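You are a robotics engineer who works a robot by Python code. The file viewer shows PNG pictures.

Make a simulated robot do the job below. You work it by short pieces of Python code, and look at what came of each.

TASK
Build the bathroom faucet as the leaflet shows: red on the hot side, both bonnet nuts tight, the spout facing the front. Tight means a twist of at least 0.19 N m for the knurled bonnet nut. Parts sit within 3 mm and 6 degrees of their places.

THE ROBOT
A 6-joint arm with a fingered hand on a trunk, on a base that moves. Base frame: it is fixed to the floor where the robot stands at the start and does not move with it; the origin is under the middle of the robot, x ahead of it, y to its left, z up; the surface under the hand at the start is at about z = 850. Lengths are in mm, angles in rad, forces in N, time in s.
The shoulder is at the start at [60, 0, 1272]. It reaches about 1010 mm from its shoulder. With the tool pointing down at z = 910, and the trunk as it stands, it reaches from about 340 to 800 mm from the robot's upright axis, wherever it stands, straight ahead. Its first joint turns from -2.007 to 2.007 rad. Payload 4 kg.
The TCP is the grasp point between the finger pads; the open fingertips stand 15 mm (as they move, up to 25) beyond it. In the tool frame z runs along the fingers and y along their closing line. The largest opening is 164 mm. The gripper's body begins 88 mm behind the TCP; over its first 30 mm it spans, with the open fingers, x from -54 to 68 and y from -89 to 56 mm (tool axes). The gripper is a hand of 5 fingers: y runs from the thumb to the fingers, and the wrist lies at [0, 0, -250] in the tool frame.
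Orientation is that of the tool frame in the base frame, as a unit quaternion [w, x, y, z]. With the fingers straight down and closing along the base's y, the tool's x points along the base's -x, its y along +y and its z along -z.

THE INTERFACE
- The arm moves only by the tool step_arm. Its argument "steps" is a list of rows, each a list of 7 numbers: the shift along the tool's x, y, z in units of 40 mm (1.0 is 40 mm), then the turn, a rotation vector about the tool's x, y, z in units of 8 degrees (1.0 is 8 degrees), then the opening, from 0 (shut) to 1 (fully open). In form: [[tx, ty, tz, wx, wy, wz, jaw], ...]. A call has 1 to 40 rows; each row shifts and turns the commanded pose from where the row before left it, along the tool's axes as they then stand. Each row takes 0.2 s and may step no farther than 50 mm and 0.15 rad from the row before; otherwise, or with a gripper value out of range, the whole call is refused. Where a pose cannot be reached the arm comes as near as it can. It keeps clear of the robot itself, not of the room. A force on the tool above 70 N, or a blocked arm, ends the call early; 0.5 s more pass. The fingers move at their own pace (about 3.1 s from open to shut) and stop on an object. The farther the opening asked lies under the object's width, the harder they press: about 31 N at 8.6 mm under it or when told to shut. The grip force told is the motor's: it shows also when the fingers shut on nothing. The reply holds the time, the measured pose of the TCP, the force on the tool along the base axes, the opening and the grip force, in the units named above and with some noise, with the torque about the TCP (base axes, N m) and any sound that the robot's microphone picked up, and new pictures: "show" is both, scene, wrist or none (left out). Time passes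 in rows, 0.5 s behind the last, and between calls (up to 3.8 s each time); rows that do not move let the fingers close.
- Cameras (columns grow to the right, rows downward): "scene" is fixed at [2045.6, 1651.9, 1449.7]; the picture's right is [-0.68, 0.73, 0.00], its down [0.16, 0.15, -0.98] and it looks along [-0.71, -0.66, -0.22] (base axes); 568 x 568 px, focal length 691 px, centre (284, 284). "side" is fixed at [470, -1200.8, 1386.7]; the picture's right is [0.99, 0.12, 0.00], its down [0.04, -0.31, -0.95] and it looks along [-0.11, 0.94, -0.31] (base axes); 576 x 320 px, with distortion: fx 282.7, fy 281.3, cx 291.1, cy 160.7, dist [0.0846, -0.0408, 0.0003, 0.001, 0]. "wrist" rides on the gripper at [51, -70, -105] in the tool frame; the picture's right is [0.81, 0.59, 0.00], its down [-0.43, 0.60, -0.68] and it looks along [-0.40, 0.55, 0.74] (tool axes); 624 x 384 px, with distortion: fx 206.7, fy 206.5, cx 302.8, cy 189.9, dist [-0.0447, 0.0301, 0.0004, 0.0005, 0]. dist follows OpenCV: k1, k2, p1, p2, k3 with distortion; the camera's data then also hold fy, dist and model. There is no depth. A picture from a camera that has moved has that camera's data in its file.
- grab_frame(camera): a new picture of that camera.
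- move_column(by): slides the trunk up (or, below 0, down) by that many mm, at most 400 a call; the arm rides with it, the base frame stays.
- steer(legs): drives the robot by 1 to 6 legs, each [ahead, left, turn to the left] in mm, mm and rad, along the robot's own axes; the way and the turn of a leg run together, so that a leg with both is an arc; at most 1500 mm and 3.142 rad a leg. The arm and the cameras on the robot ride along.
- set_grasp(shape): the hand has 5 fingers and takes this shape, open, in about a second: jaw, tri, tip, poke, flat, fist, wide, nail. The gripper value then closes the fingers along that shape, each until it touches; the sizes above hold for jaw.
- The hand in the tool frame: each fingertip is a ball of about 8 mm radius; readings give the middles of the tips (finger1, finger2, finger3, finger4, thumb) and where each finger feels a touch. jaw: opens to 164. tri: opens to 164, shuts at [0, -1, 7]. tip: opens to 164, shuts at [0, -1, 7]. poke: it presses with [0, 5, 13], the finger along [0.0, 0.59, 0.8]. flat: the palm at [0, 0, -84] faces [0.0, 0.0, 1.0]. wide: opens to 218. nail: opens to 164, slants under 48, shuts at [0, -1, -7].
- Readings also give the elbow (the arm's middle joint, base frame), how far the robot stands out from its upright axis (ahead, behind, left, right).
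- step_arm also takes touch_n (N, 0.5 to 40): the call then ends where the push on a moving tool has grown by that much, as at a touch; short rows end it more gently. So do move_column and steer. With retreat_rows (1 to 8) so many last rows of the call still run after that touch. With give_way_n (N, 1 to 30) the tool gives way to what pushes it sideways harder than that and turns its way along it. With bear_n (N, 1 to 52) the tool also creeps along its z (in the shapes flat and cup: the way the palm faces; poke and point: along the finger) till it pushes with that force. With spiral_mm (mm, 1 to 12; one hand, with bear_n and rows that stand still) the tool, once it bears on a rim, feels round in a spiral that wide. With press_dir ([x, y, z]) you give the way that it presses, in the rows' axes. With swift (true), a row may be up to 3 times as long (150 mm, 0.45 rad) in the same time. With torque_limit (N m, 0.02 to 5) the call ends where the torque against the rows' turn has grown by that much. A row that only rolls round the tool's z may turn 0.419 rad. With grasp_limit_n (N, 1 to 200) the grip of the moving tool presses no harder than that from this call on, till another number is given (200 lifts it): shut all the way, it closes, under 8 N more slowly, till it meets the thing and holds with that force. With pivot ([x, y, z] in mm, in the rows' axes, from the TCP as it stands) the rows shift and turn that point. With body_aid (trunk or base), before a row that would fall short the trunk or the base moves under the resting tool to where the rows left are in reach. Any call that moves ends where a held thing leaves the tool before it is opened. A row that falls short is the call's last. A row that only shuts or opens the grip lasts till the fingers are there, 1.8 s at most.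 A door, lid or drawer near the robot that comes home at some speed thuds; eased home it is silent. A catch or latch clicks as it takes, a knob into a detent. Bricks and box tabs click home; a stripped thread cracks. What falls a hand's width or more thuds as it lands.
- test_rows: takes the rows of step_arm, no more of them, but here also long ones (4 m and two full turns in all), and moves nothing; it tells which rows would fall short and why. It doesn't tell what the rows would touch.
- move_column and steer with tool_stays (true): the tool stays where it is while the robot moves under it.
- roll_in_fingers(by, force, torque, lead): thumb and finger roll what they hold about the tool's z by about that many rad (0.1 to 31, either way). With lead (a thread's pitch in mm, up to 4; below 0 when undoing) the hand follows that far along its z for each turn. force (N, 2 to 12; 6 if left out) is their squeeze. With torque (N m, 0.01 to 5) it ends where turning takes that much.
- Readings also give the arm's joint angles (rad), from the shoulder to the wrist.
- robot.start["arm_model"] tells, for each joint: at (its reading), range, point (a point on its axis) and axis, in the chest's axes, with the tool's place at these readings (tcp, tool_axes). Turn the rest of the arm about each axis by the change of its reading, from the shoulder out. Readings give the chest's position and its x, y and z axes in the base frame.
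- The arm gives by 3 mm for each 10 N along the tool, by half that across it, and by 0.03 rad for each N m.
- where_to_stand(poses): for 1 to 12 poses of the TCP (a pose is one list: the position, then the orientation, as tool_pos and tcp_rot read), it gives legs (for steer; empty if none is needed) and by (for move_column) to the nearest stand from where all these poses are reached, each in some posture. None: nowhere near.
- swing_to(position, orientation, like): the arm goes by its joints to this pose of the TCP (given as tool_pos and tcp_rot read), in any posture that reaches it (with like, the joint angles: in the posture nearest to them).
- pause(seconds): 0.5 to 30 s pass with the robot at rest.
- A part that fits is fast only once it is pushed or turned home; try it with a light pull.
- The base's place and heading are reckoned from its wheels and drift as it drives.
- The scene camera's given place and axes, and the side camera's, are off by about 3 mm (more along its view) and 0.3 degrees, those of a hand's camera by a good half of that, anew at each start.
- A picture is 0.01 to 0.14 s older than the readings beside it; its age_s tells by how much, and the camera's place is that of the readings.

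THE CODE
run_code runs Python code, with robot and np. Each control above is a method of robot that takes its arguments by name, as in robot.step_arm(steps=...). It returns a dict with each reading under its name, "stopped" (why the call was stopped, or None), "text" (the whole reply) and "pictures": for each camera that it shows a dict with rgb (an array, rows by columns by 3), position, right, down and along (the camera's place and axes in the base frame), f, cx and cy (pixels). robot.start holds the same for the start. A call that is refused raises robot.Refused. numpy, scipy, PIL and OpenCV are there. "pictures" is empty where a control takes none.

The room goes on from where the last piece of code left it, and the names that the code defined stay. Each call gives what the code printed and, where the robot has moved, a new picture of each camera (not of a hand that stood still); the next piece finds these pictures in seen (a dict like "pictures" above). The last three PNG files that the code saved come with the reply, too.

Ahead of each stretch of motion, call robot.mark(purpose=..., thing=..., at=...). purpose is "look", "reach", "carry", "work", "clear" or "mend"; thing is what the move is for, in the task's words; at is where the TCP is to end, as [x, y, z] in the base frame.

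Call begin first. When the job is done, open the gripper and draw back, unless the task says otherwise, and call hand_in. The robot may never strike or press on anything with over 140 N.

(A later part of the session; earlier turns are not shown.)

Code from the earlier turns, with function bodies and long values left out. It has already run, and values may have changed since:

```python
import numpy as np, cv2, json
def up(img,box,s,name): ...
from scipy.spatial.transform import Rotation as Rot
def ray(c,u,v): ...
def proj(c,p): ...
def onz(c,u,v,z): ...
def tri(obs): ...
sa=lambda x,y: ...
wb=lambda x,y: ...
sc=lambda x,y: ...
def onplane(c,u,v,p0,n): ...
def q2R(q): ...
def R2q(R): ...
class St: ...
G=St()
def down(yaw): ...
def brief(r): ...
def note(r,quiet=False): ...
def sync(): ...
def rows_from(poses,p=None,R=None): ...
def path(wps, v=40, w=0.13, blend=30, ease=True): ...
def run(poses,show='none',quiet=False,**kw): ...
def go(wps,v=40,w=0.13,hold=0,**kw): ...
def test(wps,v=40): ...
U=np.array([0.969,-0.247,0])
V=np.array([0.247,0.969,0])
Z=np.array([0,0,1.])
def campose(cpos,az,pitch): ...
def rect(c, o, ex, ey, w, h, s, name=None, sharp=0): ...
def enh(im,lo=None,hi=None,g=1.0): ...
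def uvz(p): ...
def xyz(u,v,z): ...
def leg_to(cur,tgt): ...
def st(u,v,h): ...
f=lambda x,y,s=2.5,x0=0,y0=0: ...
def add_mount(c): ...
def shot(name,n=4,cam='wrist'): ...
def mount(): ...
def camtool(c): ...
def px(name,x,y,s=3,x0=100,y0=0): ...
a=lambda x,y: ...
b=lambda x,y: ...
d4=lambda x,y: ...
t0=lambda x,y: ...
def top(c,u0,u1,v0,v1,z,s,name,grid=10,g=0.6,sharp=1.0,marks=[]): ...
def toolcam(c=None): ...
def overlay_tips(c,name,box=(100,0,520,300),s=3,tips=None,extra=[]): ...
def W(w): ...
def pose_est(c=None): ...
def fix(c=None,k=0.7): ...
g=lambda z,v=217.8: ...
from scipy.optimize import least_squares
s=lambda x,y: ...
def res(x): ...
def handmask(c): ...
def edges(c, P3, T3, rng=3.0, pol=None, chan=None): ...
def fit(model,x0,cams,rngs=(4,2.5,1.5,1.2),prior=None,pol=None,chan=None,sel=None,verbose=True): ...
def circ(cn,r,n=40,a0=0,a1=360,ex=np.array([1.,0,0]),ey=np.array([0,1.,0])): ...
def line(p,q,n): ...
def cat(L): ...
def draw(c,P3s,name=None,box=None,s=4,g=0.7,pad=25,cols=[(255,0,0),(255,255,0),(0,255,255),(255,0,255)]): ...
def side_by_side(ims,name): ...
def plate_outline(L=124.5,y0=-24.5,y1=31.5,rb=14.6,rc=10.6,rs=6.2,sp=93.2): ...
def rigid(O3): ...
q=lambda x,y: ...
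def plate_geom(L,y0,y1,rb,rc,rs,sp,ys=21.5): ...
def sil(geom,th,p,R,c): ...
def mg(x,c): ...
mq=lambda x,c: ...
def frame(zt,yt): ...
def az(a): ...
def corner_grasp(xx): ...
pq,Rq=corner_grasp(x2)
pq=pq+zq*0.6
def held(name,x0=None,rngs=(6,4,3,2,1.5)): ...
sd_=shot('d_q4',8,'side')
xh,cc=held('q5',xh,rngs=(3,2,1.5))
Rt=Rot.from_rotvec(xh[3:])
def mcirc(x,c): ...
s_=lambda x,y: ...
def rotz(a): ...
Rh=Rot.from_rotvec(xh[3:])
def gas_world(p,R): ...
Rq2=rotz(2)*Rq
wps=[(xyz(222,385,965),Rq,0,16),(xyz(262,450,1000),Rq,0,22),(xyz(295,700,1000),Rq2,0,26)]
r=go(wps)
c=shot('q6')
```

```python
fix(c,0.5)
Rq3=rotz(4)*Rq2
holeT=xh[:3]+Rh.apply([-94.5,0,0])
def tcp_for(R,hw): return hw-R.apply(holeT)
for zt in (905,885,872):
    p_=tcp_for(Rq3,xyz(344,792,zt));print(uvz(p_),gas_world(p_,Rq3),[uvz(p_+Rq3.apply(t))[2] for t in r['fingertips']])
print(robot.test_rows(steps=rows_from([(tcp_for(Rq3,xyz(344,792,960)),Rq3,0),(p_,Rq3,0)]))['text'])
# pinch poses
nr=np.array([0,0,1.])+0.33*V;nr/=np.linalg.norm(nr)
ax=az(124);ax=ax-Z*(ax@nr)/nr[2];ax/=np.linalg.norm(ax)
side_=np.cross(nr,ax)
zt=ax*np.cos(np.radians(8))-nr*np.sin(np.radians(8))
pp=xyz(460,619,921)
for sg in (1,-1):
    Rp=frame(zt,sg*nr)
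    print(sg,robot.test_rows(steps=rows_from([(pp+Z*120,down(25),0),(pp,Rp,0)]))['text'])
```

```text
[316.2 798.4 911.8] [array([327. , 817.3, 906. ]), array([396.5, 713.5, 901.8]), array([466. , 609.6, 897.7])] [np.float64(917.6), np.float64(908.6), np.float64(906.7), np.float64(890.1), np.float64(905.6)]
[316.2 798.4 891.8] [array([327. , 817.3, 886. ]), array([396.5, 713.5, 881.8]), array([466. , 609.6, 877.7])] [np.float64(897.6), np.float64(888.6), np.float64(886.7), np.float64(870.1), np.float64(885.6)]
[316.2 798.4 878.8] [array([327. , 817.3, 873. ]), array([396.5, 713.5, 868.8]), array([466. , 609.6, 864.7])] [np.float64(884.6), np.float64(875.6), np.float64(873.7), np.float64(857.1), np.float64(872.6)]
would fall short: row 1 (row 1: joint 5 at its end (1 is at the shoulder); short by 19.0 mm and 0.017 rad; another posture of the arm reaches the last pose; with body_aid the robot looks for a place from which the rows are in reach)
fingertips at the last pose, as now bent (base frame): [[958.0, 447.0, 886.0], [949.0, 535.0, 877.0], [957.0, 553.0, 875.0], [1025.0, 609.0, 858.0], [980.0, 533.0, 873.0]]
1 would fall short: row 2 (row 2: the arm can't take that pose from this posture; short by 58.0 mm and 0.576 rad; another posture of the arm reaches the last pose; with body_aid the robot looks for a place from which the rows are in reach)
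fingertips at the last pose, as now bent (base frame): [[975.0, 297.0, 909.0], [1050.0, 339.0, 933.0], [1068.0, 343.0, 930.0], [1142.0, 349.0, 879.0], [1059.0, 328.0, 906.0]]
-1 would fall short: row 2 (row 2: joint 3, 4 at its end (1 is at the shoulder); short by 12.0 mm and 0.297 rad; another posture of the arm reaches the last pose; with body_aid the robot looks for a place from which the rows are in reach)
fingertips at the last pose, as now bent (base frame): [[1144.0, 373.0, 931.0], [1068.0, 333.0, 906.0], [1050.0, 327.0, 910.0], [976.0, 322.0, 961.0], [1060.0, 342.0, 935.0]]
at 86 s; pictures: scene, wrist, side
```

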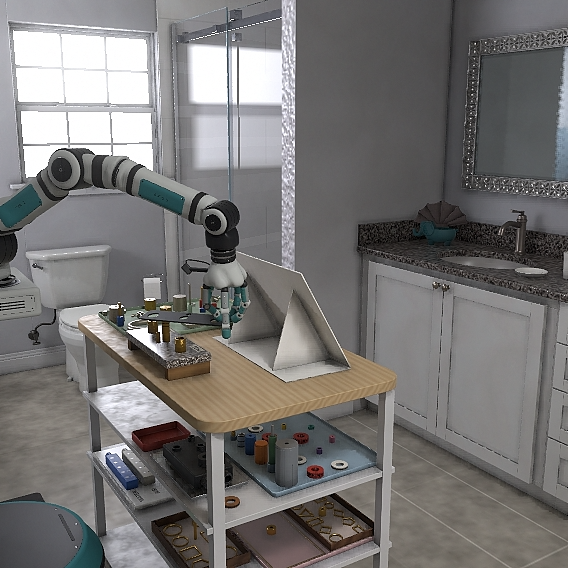

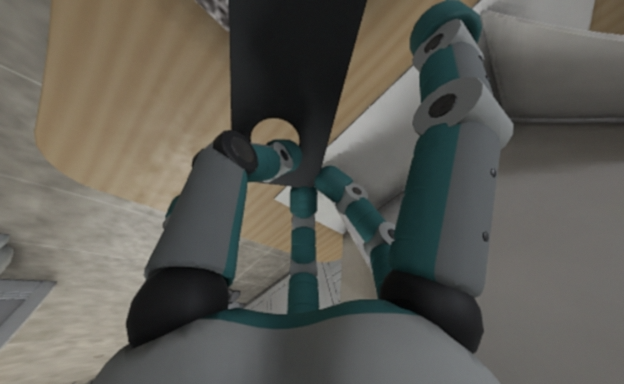

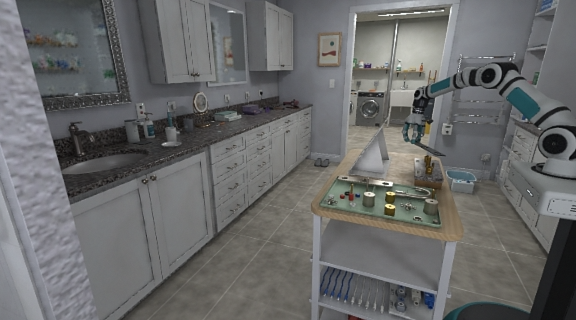

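```python
AM=robot.start['arm_model'];q0=np.array(AM['at']);AP=np.array(AM['point']);AX=np.array(AM['axis']);LIM=np.array(AM['range'])
AX=AX/np.maximum(np.linalg.norm(AX,axis=1),1e-9)[:,None]
T0=np.array(AM['tcp']);R0m=Rot.from_matrix(np.array(AM['tool_axes']).T)
def fk(q,dz=0,pts=False):
    R=Rot.identity();t=np.zeros(3);js=[]
    for i in range(7):
        js.append(R.apply(AP[i])+t)
        if i==2: continue
        Ri=Rot.from_rotvec(AX[i]*(q[i]-q0[i]));t=t+R.apply(AP[i]-Ri.apply(AP[i]));R=R*Ri
    CR=Rot.from_matrix(np.array(G.last['chest axes']).T);cp=np.array(G.last['chest position'])+Z*dz
    p=cp+CR.apply(R.apply(T0)+t)
    return (p,CR*R*R0m,[cp+CR.apply(j) for j in js]) if pts else (p,CR*R*R0m)
IDX=[0,1,3,4,5,6]
def ik(p,R,qi=None,dz=0):
    qi=np.array(G.last['joint angles'] if qi is None else qi,float)
    def res(x):
        q=np.zeros(7);q[IDX]=x;pp,RR=fk(q,dz);return np.r_[(pp-p),(R.inv()*RR).as_rotvec()*300]
    o=least_squares(res,qi[IDX],method='lm');q=np.zeros(7);q[IDX]=o.x
    mar=np.minimum(q-LIM[:,0],LIM[:,1]-q)[IDX]
    return q,float(np.linalg.norm(o.fun)),float(mar.min())
pp_,RR_=fk(r['joint angles']);print(pp_,r['tool_pos'],(RR_.inv()*q2R(r['tcp_rot'])).magnitude())
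def check(poses,qi=None,dz=0,every=1):
    for p,R,*_ in poses[::every]:
        qi,e,m=ik(p,R,qi,dz);print(uvz(p),qi.round(2),round(e,1),round(m,2))
    return qi
check([(tcp_for(Rq3,xyz(344,792,zt)),Rq3) for zt in (990,960,930,905,872)])
for sg,j7 in((1,0),(-1,3),(-1,-3)):
    Rp=frame(ax*np.cos(np.radians(8))-nr*np.sin(np.radians(8)),sg*nr)
    for dz in (0,-100):
        print(sg,dz,ik(pp,Rp,[0.8,0.6,0,2.3,0,-1,j7],dz))
```

```text
[ 921.29008575  450.93201923 1000.36239034] [919.0, 451.0, 998.8] 0.001927294456204763
[316.2 798.4 996.8] [ 0.99  1.24  0.    0.37  0.17  1.58 -0.87] 0.0 -0.17
[316.2 798.4 966.8] [ 0.99  1.23  0.    0.46  0.17  1.51 -0.88] 0.0 -0.09
[316.2 798.4 936.8] [ 0.99  1.25  0.    0.5   0.17  1.45 -0.89] 0.0 -0.03
[316.2 798.4 911.8] [ 0.99  1.28  0.    0.52  0.17  1.41 -0.9 ] 0.0 0.01
[316.2 798.4 878.8] [ 0.99  1.32  0.    0.51  0.18  1.37 -0.91] 0.0 0.05
1 0 (array([ 0.99560136,  0.56070935,  0.        ,  2.52818438, -0.0761842 ,
       -1.11548705,  0.18831509]), 4.077083856935995e-13, 0.037445616047324215)
1 -100 (array([ 0.99539069,  0.1769885 ,  0.        ,  2.60107545, -0.09458064,
       -0.80575324,  0.22043555]), 2.6108728932038956e-13, -0.03544545373693042)
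-1 0 (array([ 0.99562638,  0.56064749,  0.        ,  2.52818359, -0.07621215,
       -1.11542467,  3.32991451]), 1.773529505423878e-13, -0.32794451038490635)
-1 -100 (array([ 0.99541572,  0.17693839,  0.        ,  2.60105682, -0.09461878,
       -0.80568565,  3.36204948]), 5.528517340153647e-13, -0.36007948072906837)
-1 0 (array([ 0.99562638,  0.56064749,  0.        ,  2.52818359, -0.07621215,
       -1.11542467, -2.9532708 ]), 4.146757496525049e-13, 0.03744640799300347)
-1 -100 (array([ 0.99541572,  0.17693839,  0.        ,  2.60105682, -0.09461878,
       -0.80568565, -2.92113583]), 3.5316987109253786e-13, -0.035426822964110816)
at 86 s; pictures: none, as the robot has not moved
```

```python
wps=[(tcp_for(Rq3,xyz(340,755,962)),Rq3,0,22),(tcp_for(Rq3,xyz(344,782,938)),Rq3,0,18),(tcp_for(Rq3,xyz(344,790,914)),Rq3,0,14)]
ps=path(wps);check(ps);print([gas_world(w_[0],w_[1]) for w_ in wps])
print(robot.test_rows(steps=rows_from(ps))['text'])
```

```text
[296.4 708.3 995.4] [ 0.9   0.86  0.    1.06  0.19  1.25 -0.77] 0.0 0.16
[301.4 725.1 987. ] [ 0.92  0.91  0.    0.99  0.19  1.28 -0.81] 0.0 0.14
[306.4 741.8 978.6] [ 0.94  0.96  0.    0.92  0.18  1.3  -0.84] 0.0 0.11
[311.4 758.6 970.2] [ 0.96  1.02  0.    0.83  0.18  1.34 -0.87] 0.0 0.08
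[313.7 771.3 960. ] [ 0.97  1.08  0.    0.75  0.18  1.36 -0.88] 0.0 0.05
[315.4 783.1 949.5] [ 0.98  1.14  0.    0.67  0.18  1.39 -0.89] 0.0 0.03
[316.2 790.5 938.4] [ 0.98  1.19  0.    0.6   0.18  1.4  -0.89] 0.0 0.01
[316.2 794.4 926.6] [ 0.99  1.23  0.    0.56  0.17  1.41 -0.9 ] 0.0 0.01
[316.2 796.4 920.8] [ 0.99  1.25  0.    0.54  0.17  1.41 -0.9 ] 0.0 0.0
[[array([323. , 780.3, 963. ]), array([392.5, 676.5, 958.8]), array([462. , 572.6, 954.7])], [array([327. , 807.3, 939. ]), array([396.5, 703.5, 934.8]), array([466. , 599.6, 930.7])], [array([327. , 815.3, 915. ]), array([396.5, 711.5, 910.8]), array([466. , 607.6, 906.7])]]
every row is in reach
fingertips at the last pose, as now bent (base frame): [[957.0, 445.0, 928.0], [948.0, 534.0, 919.0], [956.0, 551.0, 917.0], [1025.0, 607.0, 900.0], [979.0, 531.0, 915.0]]
at 86 s; pictures: scene, wrist, side
```

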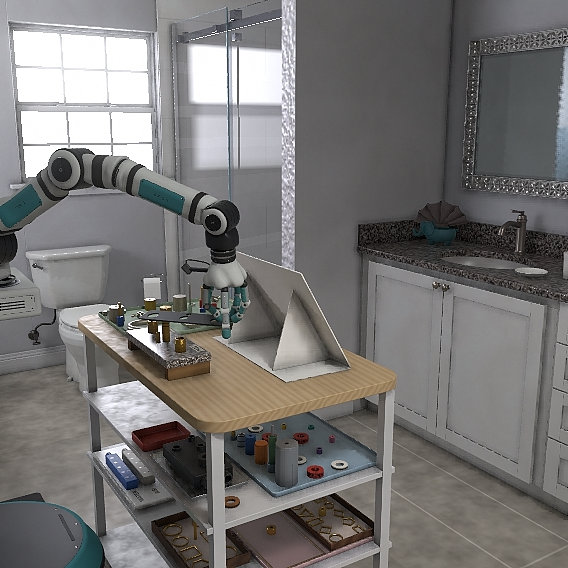

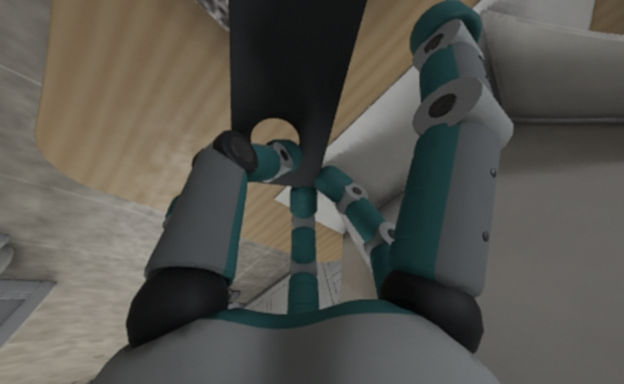

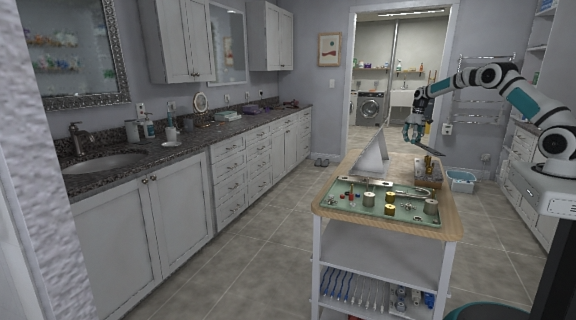

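```python
wps+=[(tcp_for(Rq3,xyz(345,789,876)),Rq3,0,8)]
r=go(wps);print(r['fingertips'])
c=shot('q7');xh7,cc=held('q7',xh,rngs=(10,6,4,2,1.5))
Rt=Rot.from_rotvec(xh7[3:]);print([uvz(G.p+G.R.apply(xh7[:3]+Rt.apply(t))) for t in ([-125,0,0],[0,0,0],[125,0,0])])
sc_=shot('s_q7',8,'scene');up(sc_['rgb'],(140,290,290,390),8,'b.png')
```

```text
{'t': 89.0, 'stopped': None, 'tool_pos': [965.4, 535.6, 883.7], 'wrist_force': [0.1, -0.1, 0.8], 'wrist_torque': [-0.03, -0.03, 0.02], 'grip_width': 19.8, 'finger_force': 14.4}
   yaw/tilt [67.1  9.2  5.3] joints [0.988, 1.283, 0.0, 0.569, 0.178, 1.353, -0.904]
    touch : [None, [6.4, 9.9, 5.5], [-6.5, 10.8, 6.8], None, [0.9, -11.5, 4.7]]
    joints allow a turn about the tool's z of : [3.84, -2.094]
[[88.4, -28.8, 5.1], [9.3, 13.9, 6.0], [-10.1, 14.9, 7.2], [-87.8, -28.7, 5.9], [0.2, -16.4, 4.7]]
fit n [55] rms px 0.33
[array([327.6, 814.2, 873.6]), array([396.5, 712.6, 897.2]), array([465.5, 611. , 920.7])]
at 89 s; pictures: scene, wrist, side, b.png
```

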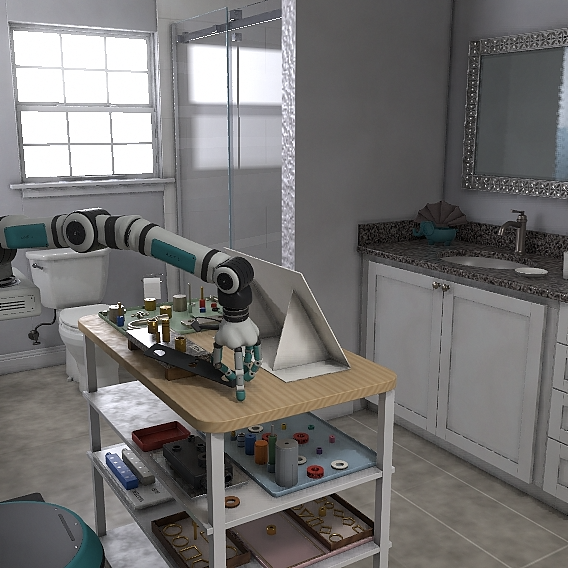

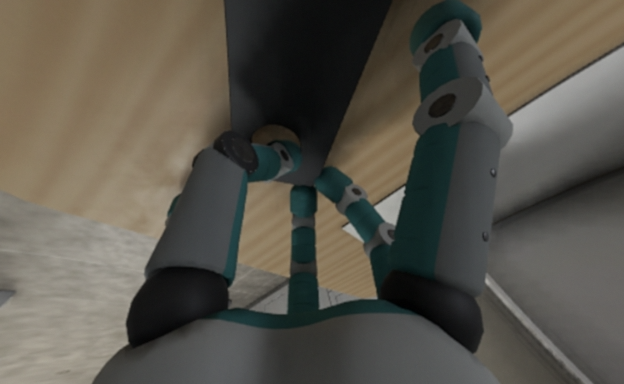

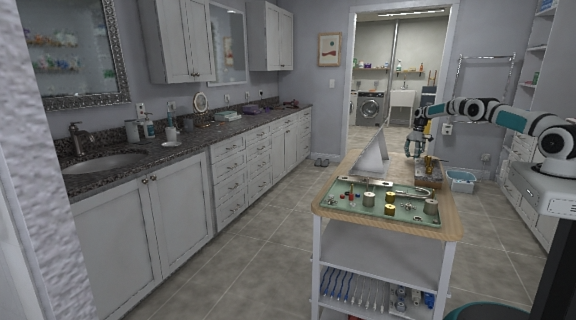

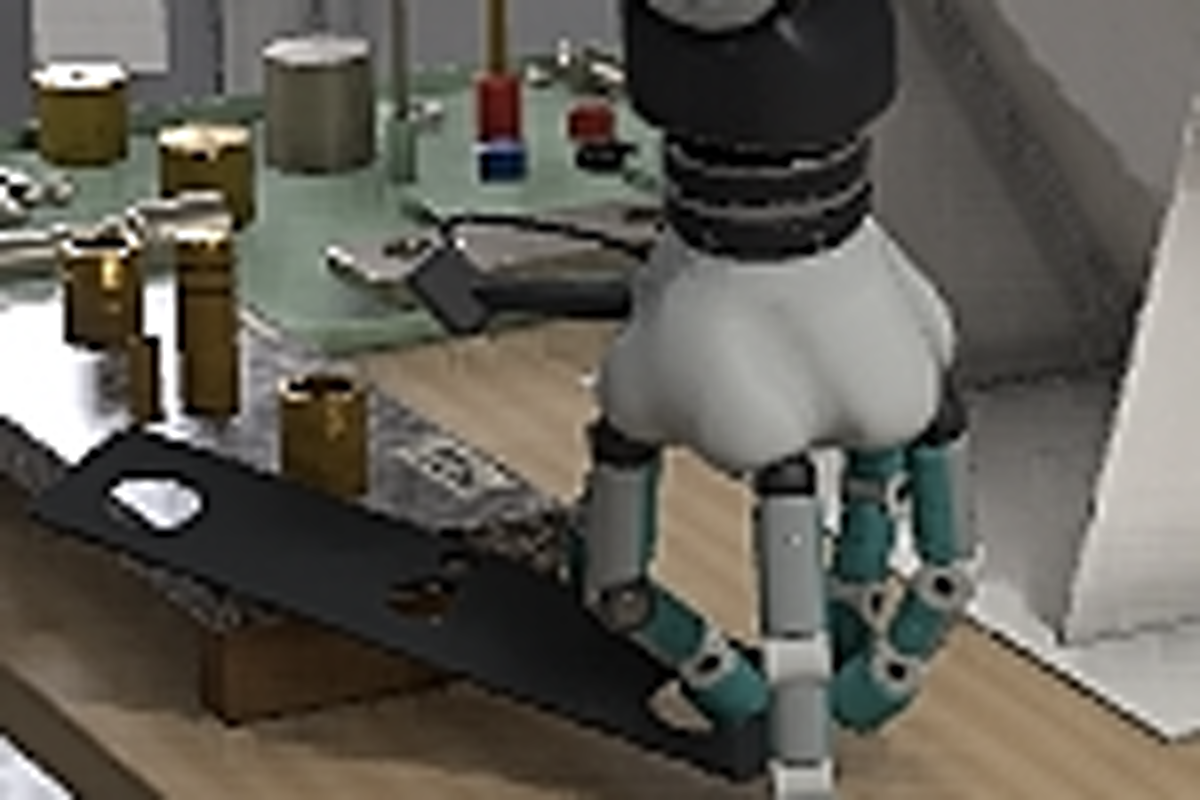

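```python
p0=G.p.copy()
r=run([(p0-Z*4,Rq3,0),(p0-Z*4,Rq3,W(36)),(p0-Z*4,Rq3,W(36))],grasp_limit_n=200);print(r['fingertips'])
robot.mark(purpose='mend',thing='gasket',at=xyz(460,619,921).tolist())
r=go([(p0+Z*25-V*2,Rq3,W(36),14),(xyz(400,650,1030),down(45),W(36),30)]);
c=shot('r1');up(enh(c['rgbf'],g=0.7),(100,0,520,300),3,'a.png')
sc_=shot('s_r1',8,'scene');up(sc_['rgb'],(140,310,290,410),8,'b.png')
```

```text
{'t': 90.7, 'stopped': None, 'tool_pos': [965.6, 537.5, 880.2], 'wrist_force': [0.3, -0.3, 0.2], 'wrist_torque': [0.0, 0.02, 0.01], 'grip_width': 36.6, 'finger_force': 0.0}
   yaw/tilt [67.2  9.1  5.4] joints [0.99, 1.286, 0.0, 0.572, 0.178, 1.344, -0.908]
    mean force : [0.01, 0.38, 0.13]
    joints allow a turn about the tool's z of : [3.84, -2.094]
[[107.1, -34.7, -5.5], [15.8, 22.3, 5.9], [-15.1, 21.2, 6.8], [-110.2, -36.1, -8.3], [0.0, -26.4, 5.6]]
{'t': 93.2, 'stopped': None, 'tool_pos': [1009.3, 375.4, 1031.9], 'wrist_force': [0.5, -0.1, -0.3], 'wrist_torque': [0.01, 0.03, 0.02], 'grip_width': 36.6, 'finger_force': 0.1}
   yaw/tilt [45.2 -0.1 -0. ] joints [0.902, 0.471, 0.0, 1.592, -0.003, 1.075, -0.398]
    joints allow a turn about the tool's z of : [3.316, -2.618]
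at 93 s; pictures: scene, wrist, side, a.png, b.png
```

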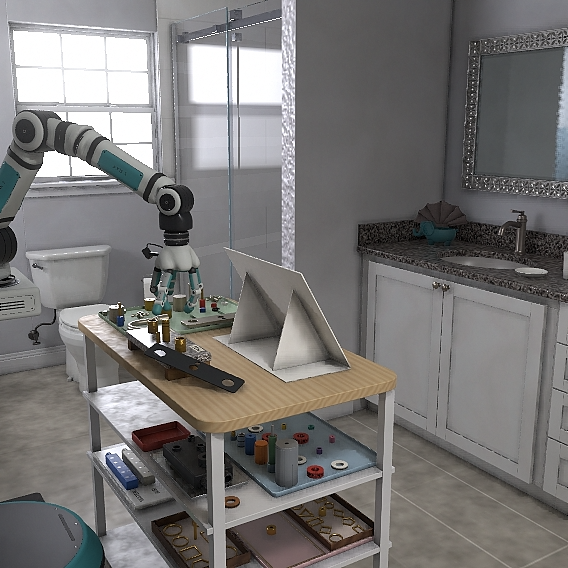

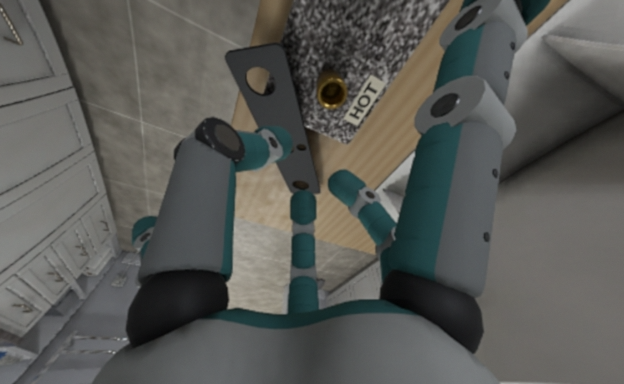

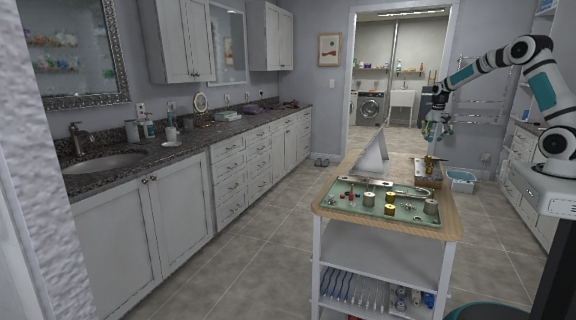

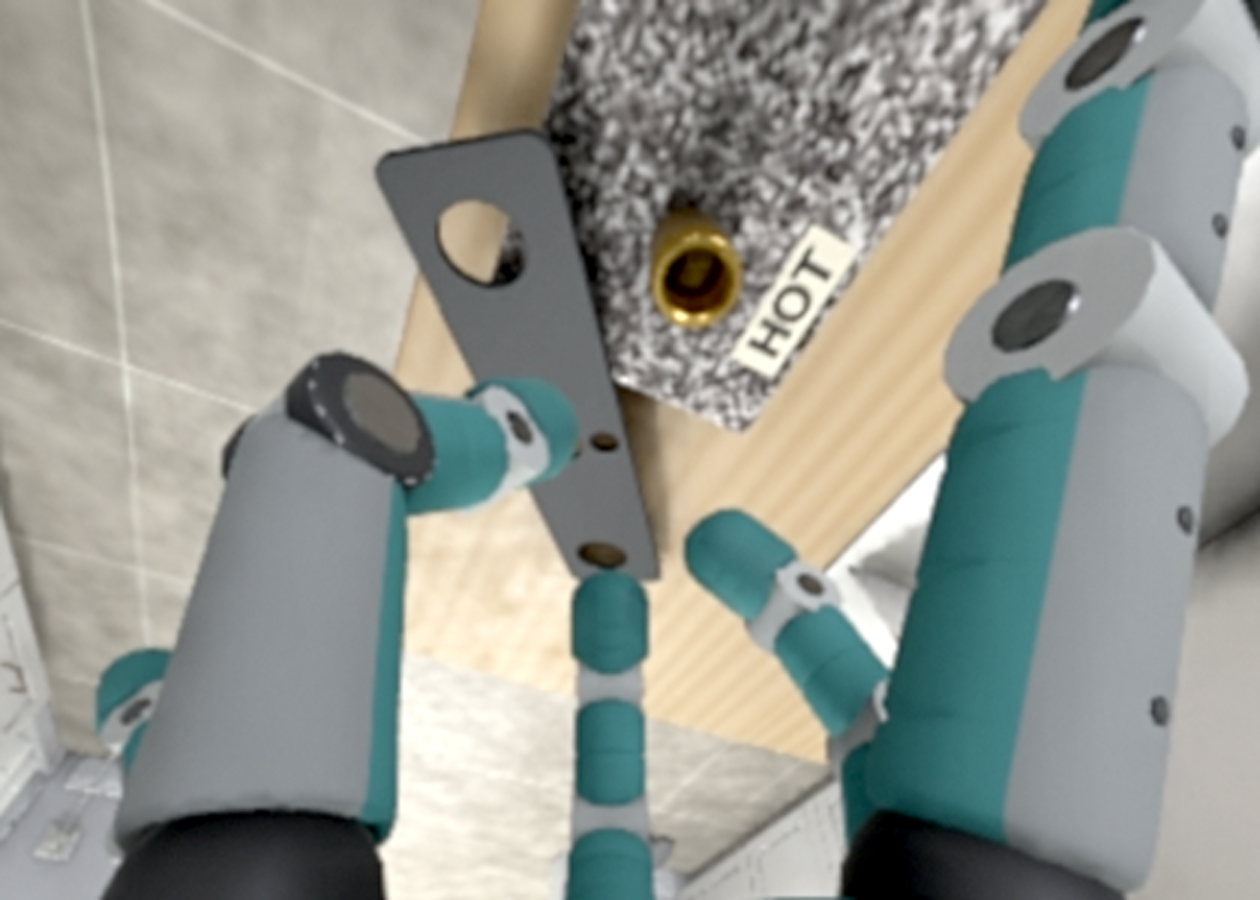

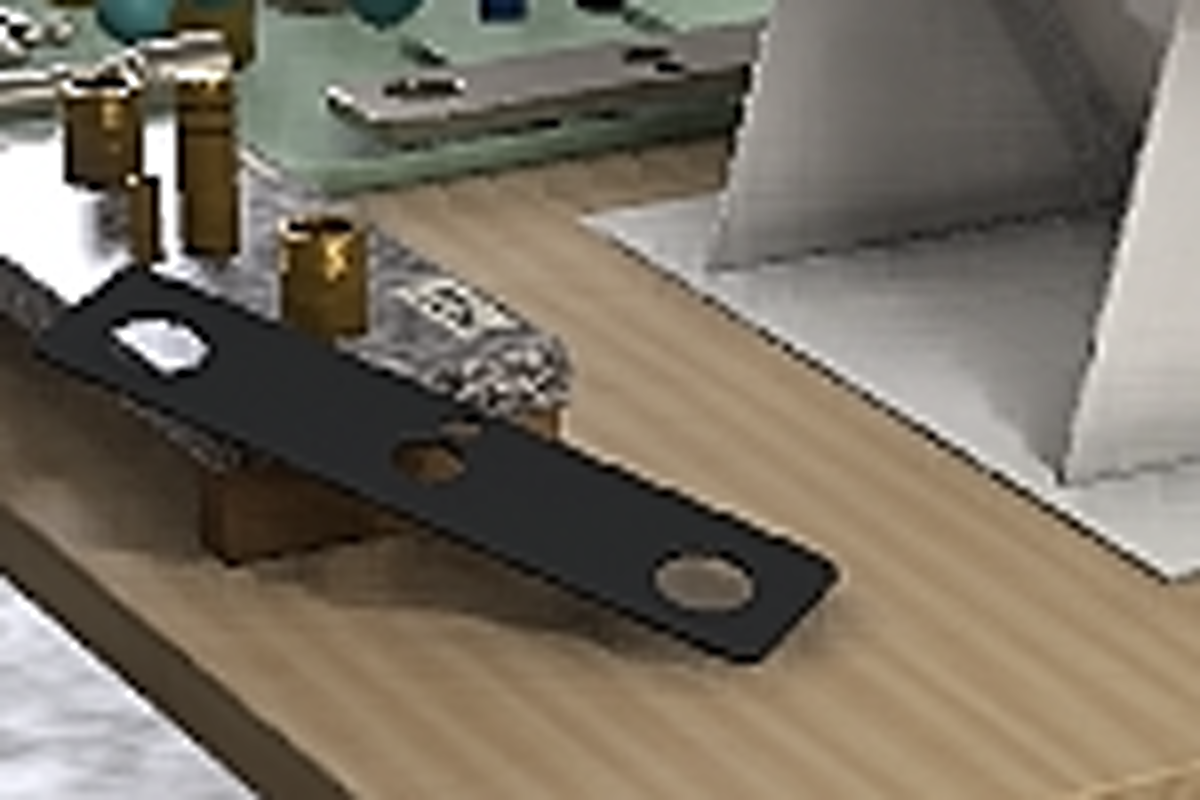

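```python
TC=toolcam()
for nm,pts in [('q1',[(357,410),(518,427)])]:
    for (x_,y_) in pts:
        _,u_,v_=px(nm,x_,y_);print(nm,[onplane(TC,u_,v_,[x1,0,0],np.array([1.,0,0])).round(1) for x1 in (8,9)])
for (u_,v_) in [(180+232/4,570/4),(180+415/4,618/4)]: print('q4',onplane(TC,u_,v_,[8.5,0,0],np.array([1.,0,0])).round(1))
c=G.pics['r1'];rr=lambda x,y:px('r1',x,y)
io=[rr(481,241),rr(601,555),rr(604,440),rr(378,160),rr(543,131)]
gm2=np.array([[94.5,0,0],[-94.5,0,0],[0,21.5,0],[124,-24,0],[124,30,0]])
Rini=Rot.from_matrix(np.stack([-ax,np.cross(-nr,-ax),-nr],1))
o=least_squares(lambda x:(proj(c,x[:3]+Rot.from_rotvec(x[3:]).apply(gm2))-np.array([k[1:] for k in io])).ravel(),np.r_[xyz(396,712,890),Rini.as_rotvec()])
xr=fit(mq,o.x,[c],rngs=(3,2,1.5));Rr=Rot.from_rotvec(xr[3:]);nn=Rr.apply([0,0,-1]);print([uvz(xr[:3]+Rr.apply(t)) for t in ([125,0,0],[0,0,0],[-125,0,0],[-125,-25.4,0])],nn@U,nn@V)
draw(c,[mq(xr,c)[0]],'a.png',s=4)
top(c,300,500,540,740,903,4.5,'b.png')
```

```text
q1 [array([  8. , -58.8, -41.1]), array([  9. , -59. , -42.6])]
q1 [array([  8. , -35.9, -12.5]), array([  9. , -36.7, -14.7])]
q4 [  8.5 -52.  -36.2]
q4 [  8.5 -27.4 -13.8]
fit n [166] rms px 0.39
[array([466.2, 614.1, 924.2]), array([396.2, 712.6, 892.2]), array([326.3, 811.1, 860.1]), array([347.3, 824.3, 855. ])] 0.026096976610283498 0.3259822288422982
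at 93 s; pictures: a.png, b.png
```

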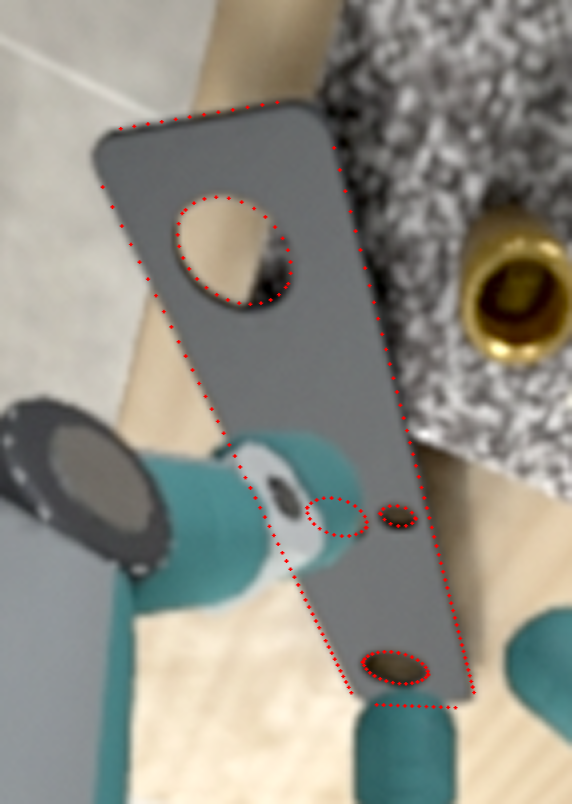

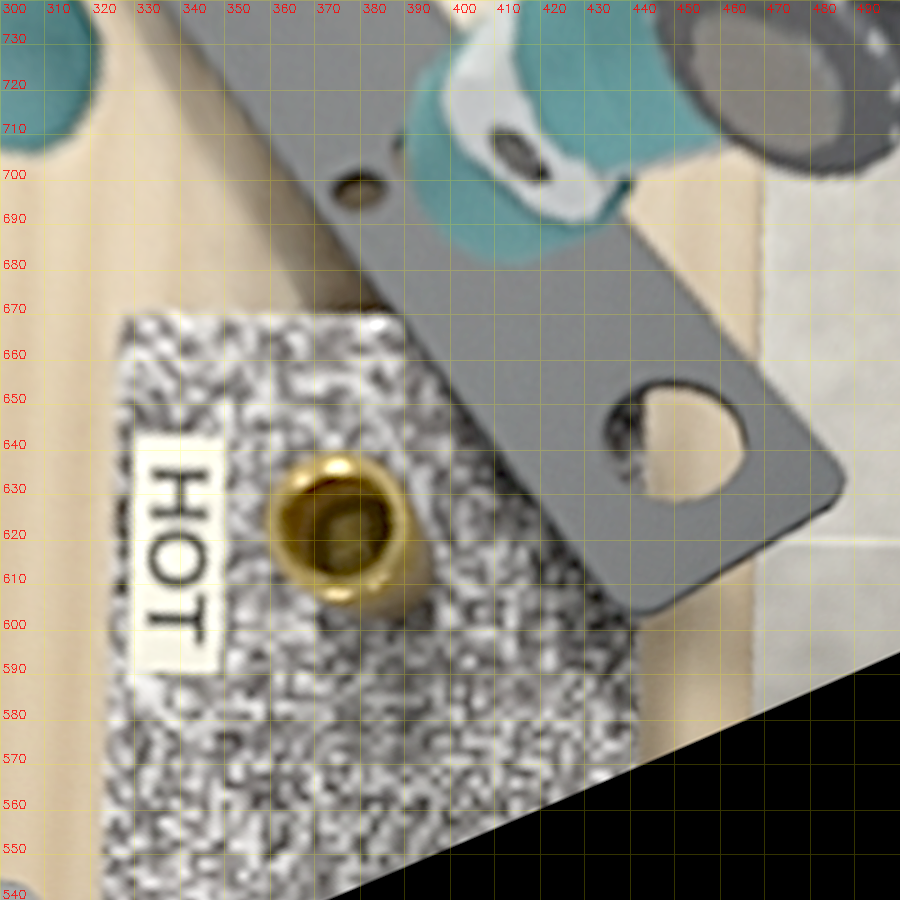

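```python
fix(G.pics['r1'],0.5)
r=note(robot.set_grasp(shape='jaw'),True);G.j=1.0
r=note(robot.move_column(by=70),True);G.p=G.p+Z*70;print(uvz(G.p),uvz(r['tool_pos']))
def pinch_pose(xr,sg=1,mis=4,inn=10,lat=-3):
    Rr=Rot.from_rotvec(xr[3:]);a_=Rr.apply([-1.,0,0]);n_=Rr.apply([0,0,-1.]);n_*=np.sign(n_[2])
    pc=xr[:3]+Rr.apply([125-inn,lat,0])-n_*1.1
    Rp=frame(a_*np.cos(np.radians(mis))-n_*np.sin(np.radians(mis)),sg*n_)
    return pc-Rp.apply([0,5,6.5]),Rp
pp,Rp=pinch_pose(xr);zp=Rp.apply([0,0,1.])
qg=check([(pp,Rp),(pp-zp*30,Rp),(pp-zp*35+Z*25,Rp),(pp+Z*45,Rp)],[1,0.6,0,2.4,0,-1.2,0.2])
qa=ik(G.p,G.R)[0];qb=ik(pp-zp*35+Z*20,Rp,qg)[0]
def jpath(qa,qb,n,j0,j1):
    wt=np.ones(n);wt[0]=wt[-1]=0.5;ts=np.cumsum(wt)/wt.sum()
    return [fk(qa+(qb-qa)*t)+(j1,) for t in ts]
ps=jpath(qa,qb,11,1,W(34))
for p_,R_,_ in ps: print(uvz(p_),R_.apply([0,0,1.]).round(2))
rows=np.array(rows_from(ps));print(np.linalg.norm(rows[:,:3],axis=1).max()*40,np.linalg.norm(rows[:,3:6],axis=1).max()*8)
print(robot.test_rows(steps=rows.tolist())['text'])
```

```text
[ 399.4  649.  1100.9] [ 398.3  648.9 1101.9]
[466.7 616.3 917.5] [ 1.03  0.88  0.    2.42 -0.11 -1.41  0.2 ] 0.0 0.01
[483.5 593.4 927.2] [ 1.04  0.86  0.    2.51 -0.12 -1.46  0.19] 0.0 -0.05
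[486.3 589.6 953.8] [ 1.04  0.76  0.    2.56 -0.13 -1.42  0.19] 0.0 -0.01
[466.7 616.3 962.5] [ 1.03  0.72  0.    2.5  -0.11 -1.32  0.21] 0.0 0.07
[ 398.1  659.7 1074.8] [-0.02  0.06 -1.  ]
[ 397.9  676.8 1027.5] [-0.06  0.18 -0.98]
[400.7 688.  987.3] [-0.09  0.29 -0.95]
[405.9 693.  954.8] [-0.13  0.4  -0.91]
[413.2 691.7 930.4] [-0.17  0.5  -0.85]
[422.4 684.3 914.5] [-0.21  0.59 -0.78]
[433.4 671.2 907.1] [-0.25  0.68 -0.69]
[446.1 653.  908.4] [-0.29  0.75 -0.6 ]
[460.7 630.3 918.3] [-0.32  0.81 -0.49]
[477.3 603.9 936.6] [-0.35  0.86 -0.38]
[486.3 589.6 948.8] [-0.35  0.88 -0.32]
50.30996264847389 8.311076292087968
every row is in reach
fingertips at the last pose, as now bent (base frame): [[995.0, 266.0, 939.0], [1033.0, 314.0, 1026.0], [1132.0, 345.0, 1004.0], [1155.0, 319.0, 904.0], [1070.0, 269.0, 864.0]]
at 95 s; pictures: scene, wrist, side
```

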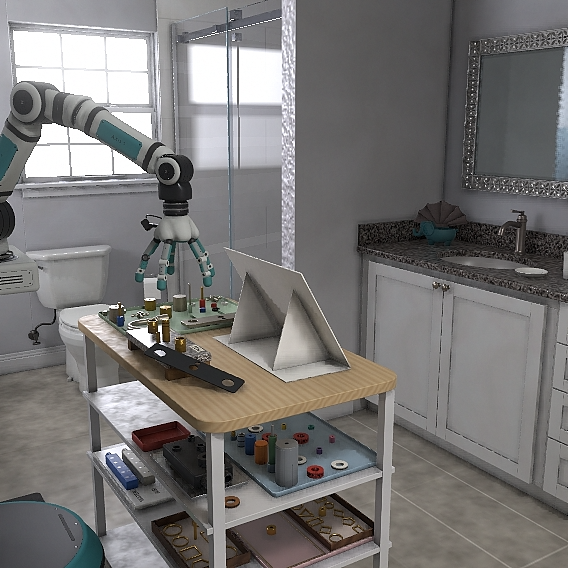

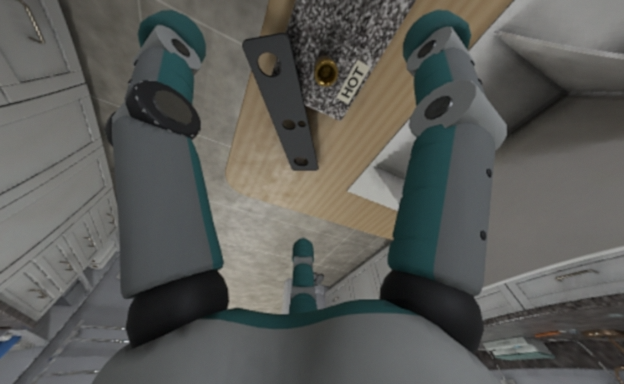

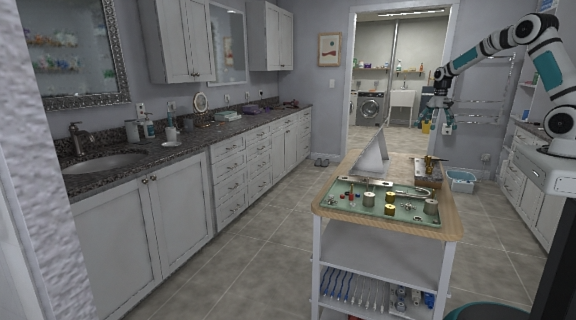

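```python
for mis in (8,11,14):
    pp,Rp=pinch_pose(xr,mis=mis);zp=Rp.apply([0,0,1.]);print(mis)
    qg=check([(pp,Rp),(pp-zp*26,Rp),(pp-zp*28+Z*25,Rp),(pp+Z*45,Rp)],[1,0.6,0,2.4,0,-1.2,0.2])
pp,Rp=pinch_pose(xr,mis=11);zp=Rp.apply([0,0,1.])
pb=pp-zp*26+Z*4
qa=ik(G.p,G.R)[0];qb=ik(pb,Rp,qg)[0]
def ik_pos(pt,q):
    # keep the wrist joints, place the TCP with joints 1, 2 and 4
    def res(x):
        qq=q.copy();qq[[0,1,3]]=x;return fk(qq)[0]-pt
    o=least_squares(res,q[[0,1,3]],method='lm');qq=q.copy();qq[[0,1,3]]=o.x;return qq
ps=[];n=13;wt=np.ones(n);wt[0]=wt[-1]=0.5;ts=np.cumsum(wt)/wt.sum();q=qa.copy()
for t in ts:
    qq=qa+(qb-qa)*t;qq[[0,1,3]]=q[[0,1,3]]
    pt=G.p+(pb-G.p)*np.array([1-(1-t)**1.6,1-(1-t)**1.6,t])
    q=ik_pos(pt,qq);ps.append(fk(q)+(W(34),));print(uvz(ps[-1][0]),q.round(2),ps[-1][1].apply([0,0,1.]).round(2))
rows=np.array(rows_from(ps));print(np.linalg.norm(rows[:,:3],axis=1).max()*40,np.linalg.norm(rows[:,3:6],axis=1).max()*8)
print(robot.test_rows(steps=rows.tolist())['text'])
```

```text
8
[466.9 616.2 918. ] [ 1.04  0.82  0.    2.44 -0.14 -1.29  0.2 ] 0.0 0.12
[481.4 597.1 928.1] [ 1.05  0.79  0.    2.51 -0.15 -1.33  0.19] 0.0 0.05
[482.5 595.6 953.8] [ 1.05  0.69  0.    2.56 -0.15 -1.28  0.2 ] 0.0 0.01
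[466.9 616.2 963. ] [ 1.04  0.66  0.    2.51 -0.14 -1.2   0.22] 0.0 0.06
11
[467.  616.2 918.4] [ 1.04  0.78  0.    2.44 -0.16 -1.21  0.21] 0.0 0.12
[481.5 597.7 929.7] [ 1.06  0.74  0.    2.52 -0.17 -1.24  0.2 ] 0.0 0.05
[482.6 596.3 955.5] [ 1.06  0.64  0.    2.56 -0.18 -1.18  0.21] 0.0 0.0
[467.  616.2 963.4] [ 1.04  0.61  0.    2.51 -0.17 -1.11  0.23] 0.0 0.06
14
[467.2 616.2 918.9] [ 1.05  0.74  0.    2.45 -0.18 -1.12  0.22] 0.0 0.12
[481.4 598.3 931.3] [ 1.07  0.69  0.    2.52 -0.19 -1.14  0.22] 0.0 0.04
[482.5 597.  957.2] [ 1.07  0.59  0.    2.56 -0.2  -1.08  0.23] 0.0 0.0
[467.2 616.2 963.9] [ 1.05  0.57  0.    2.51 -0.19 -1.01  0.25] 0.0 0.06
[ 404.8  645.6 1093.9] [ 0.9   0.43  0.    1.67 -0.01  0.99 -0.37] [-0.02  0.05 -1.  ]
[ 415.2  639.1 1080. ] [ 0.91  0.35  0.    1.83 -0.02  0.79 -0.32] [-0.05  0.16 -0.99]
[ 425.   633.  1066.1] [ 0.91  0.29  0.    1.97 -0.04  0.6  -0.27] [-0.08  0.26 -0.96]
[ 434.2  627.2 1052.1] [ 0.92  0.25  0.    2.1  -0.05  0.41 -0.22] [-0.12  0.35 -0.93]
[ 442.8  621.9 1038.2] [ 0.93  0.23  0.    2.22 -0.07  0.22 -0.17] [-0.15  0.44 -0.89]
[ 450.7  616.9 1024.3] [ 0.94  0.22  0.    2.31 -0.08  0.02 -0.12] [-0.19  0.52 -0.84]
[ 457.9  612.4 1010.3] [ 0.96  0.24  0.    2.4  -0.09 -0.17 -0.07] [-0.22  0.58 -0.78]
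[464.4 608.4 996.4] [ 0.98  0.29  0.    2.46 -0.11 -0.36 -0.02] [-0.25  0.64 -0.73]
[470.  604.8 982.4] [ 1.    0.35  0.    2.51 -0.12 -0.56  0.03] [-0.28  0.69 -0.67]
[474.8 601.9 968.5] [ 1.02  0.44  0.    2.54 -0.14 -0.75  0.08] [-0.3   0.73 -0.61]
[478.5 599.5 954.6] [ 1.03  0.54  0.    2.55 -0.15 -0.94  0.13] [-0.33  0.77 -0.54]
[481.  598.  940.6] [ 1.05  0.66  0.    2.54 -0.16 -1.13  0.18] [-0.35  0.81 -0.47]
[481.5 597.7 933.7] [ 1.06  0.72  0.    2.53 -0.17 -1.23  0.21] [-0.36  0.83 -0.43]
18.552667424766994 6.82410396406601
every row is in reach
fingertips at the last pose, as now bent (base frame): [[993.0, 272.0, 925.0], [1027.0, 331.0, 1007.0], [1126.0, 361.0, 985.0], [1153.0, 325.0, 890.0], [1071.0, 269.0, 853.0]]
at 95 s; pictures: scene, wrist, side
```

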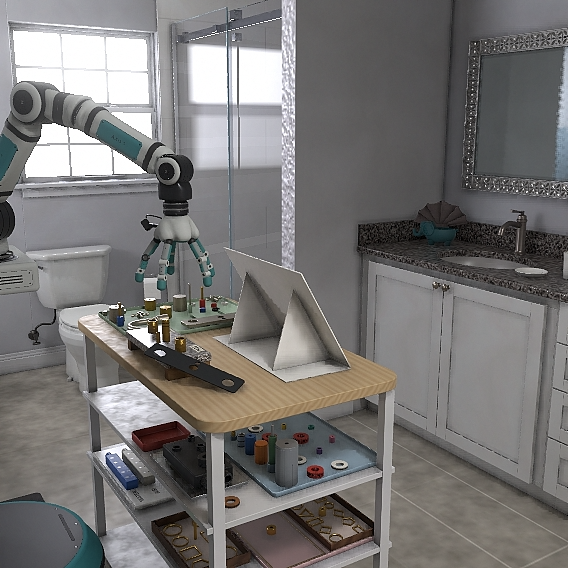

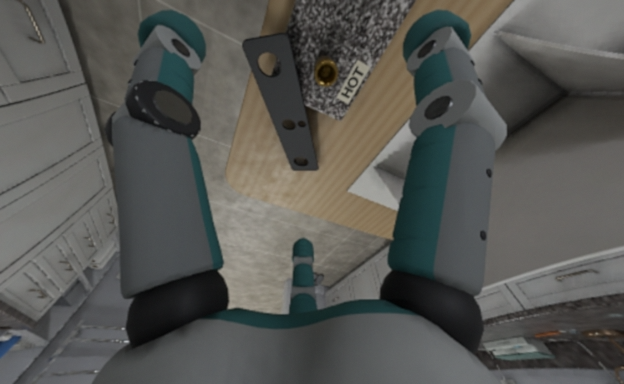

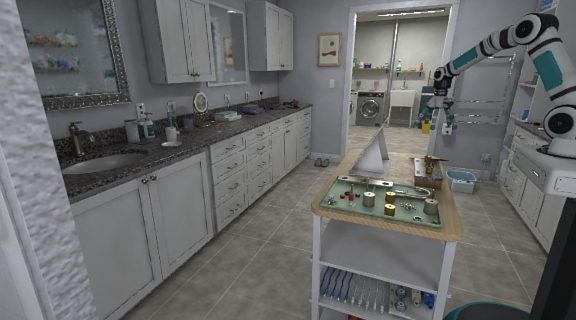

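```python
r=run(ps[:10]);print(r['fingertips'])
if not r['stopped'] and abs(r['fingertips'][4][1])<32:
    r=run(ps[10:]);print(r['fingertips'])
c=shot('r2');print(uvz(G.p),uvz(r['tool_pos']),uvz(camtool(c)[0]))
draw(c,[mq(xr,c)[0]],'a.png',box=(150,20,450,300),s=3.5)
sc_=shot('s_r2',8,'scene');up(sc_['rgb'],(70,280,220,390),8,'b.png')
```

```text
{'t': 98.5, 'stopped': None, 'tool_pos': [1071.8, 311.6, 969.8], 'wrist_force': [-0.1, -0.3, 0.5], 'wrist_torque': [0.0, 0.05, -0.02], 'grip_width': 33.8, 'finger_force': 0.0}
   yaw/tilt [20.6  2.5 52.4] joints [1.019, 0.435, 0.0, 2.534, -0.143, -0.745, 0.087]
    joints allow a turn about the tool's z of : [2.793, -2.967]
[[22.5, -8.5, 5.7], [14.5, 19.9, 6.0], [-15.0, 19.9, 6.3], [-24.0, -7.4, 5.6], [-0.1, -25.3, 6.9]]
{'t': 99.5, 'stopped': None, 'tool_pos': [1076.3, 305.4, 934.7], 'wrist_force': [-0.2, -0.7, 0.2], 'wrist_torque': [0.02, -0.03, -0.05], 'grip_width': 33.9, 'finger_force': 0.1}
   yaw/tilt [18.2 11.9 63.9] joints [1.068, 0.724, 0.0, 2.524, -0.185, -1.23, 0.206]
    joints allow a turn about the tool's z of : [2.793, -3.142]
[[22.5, -8.5, 5.7], [14.5, 19.9, 6.0], [-15.0, 19.9, 6.3], [-24.0, -7.4, 5.6], [-0.1, -25.3, 6.9]]
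[481.5 597.7 933.7] [480.6 597.6 934.7] [482.5 598.7 934.6]
at 99 s; pictures: scene, wrist, side, a.png, b.png
```

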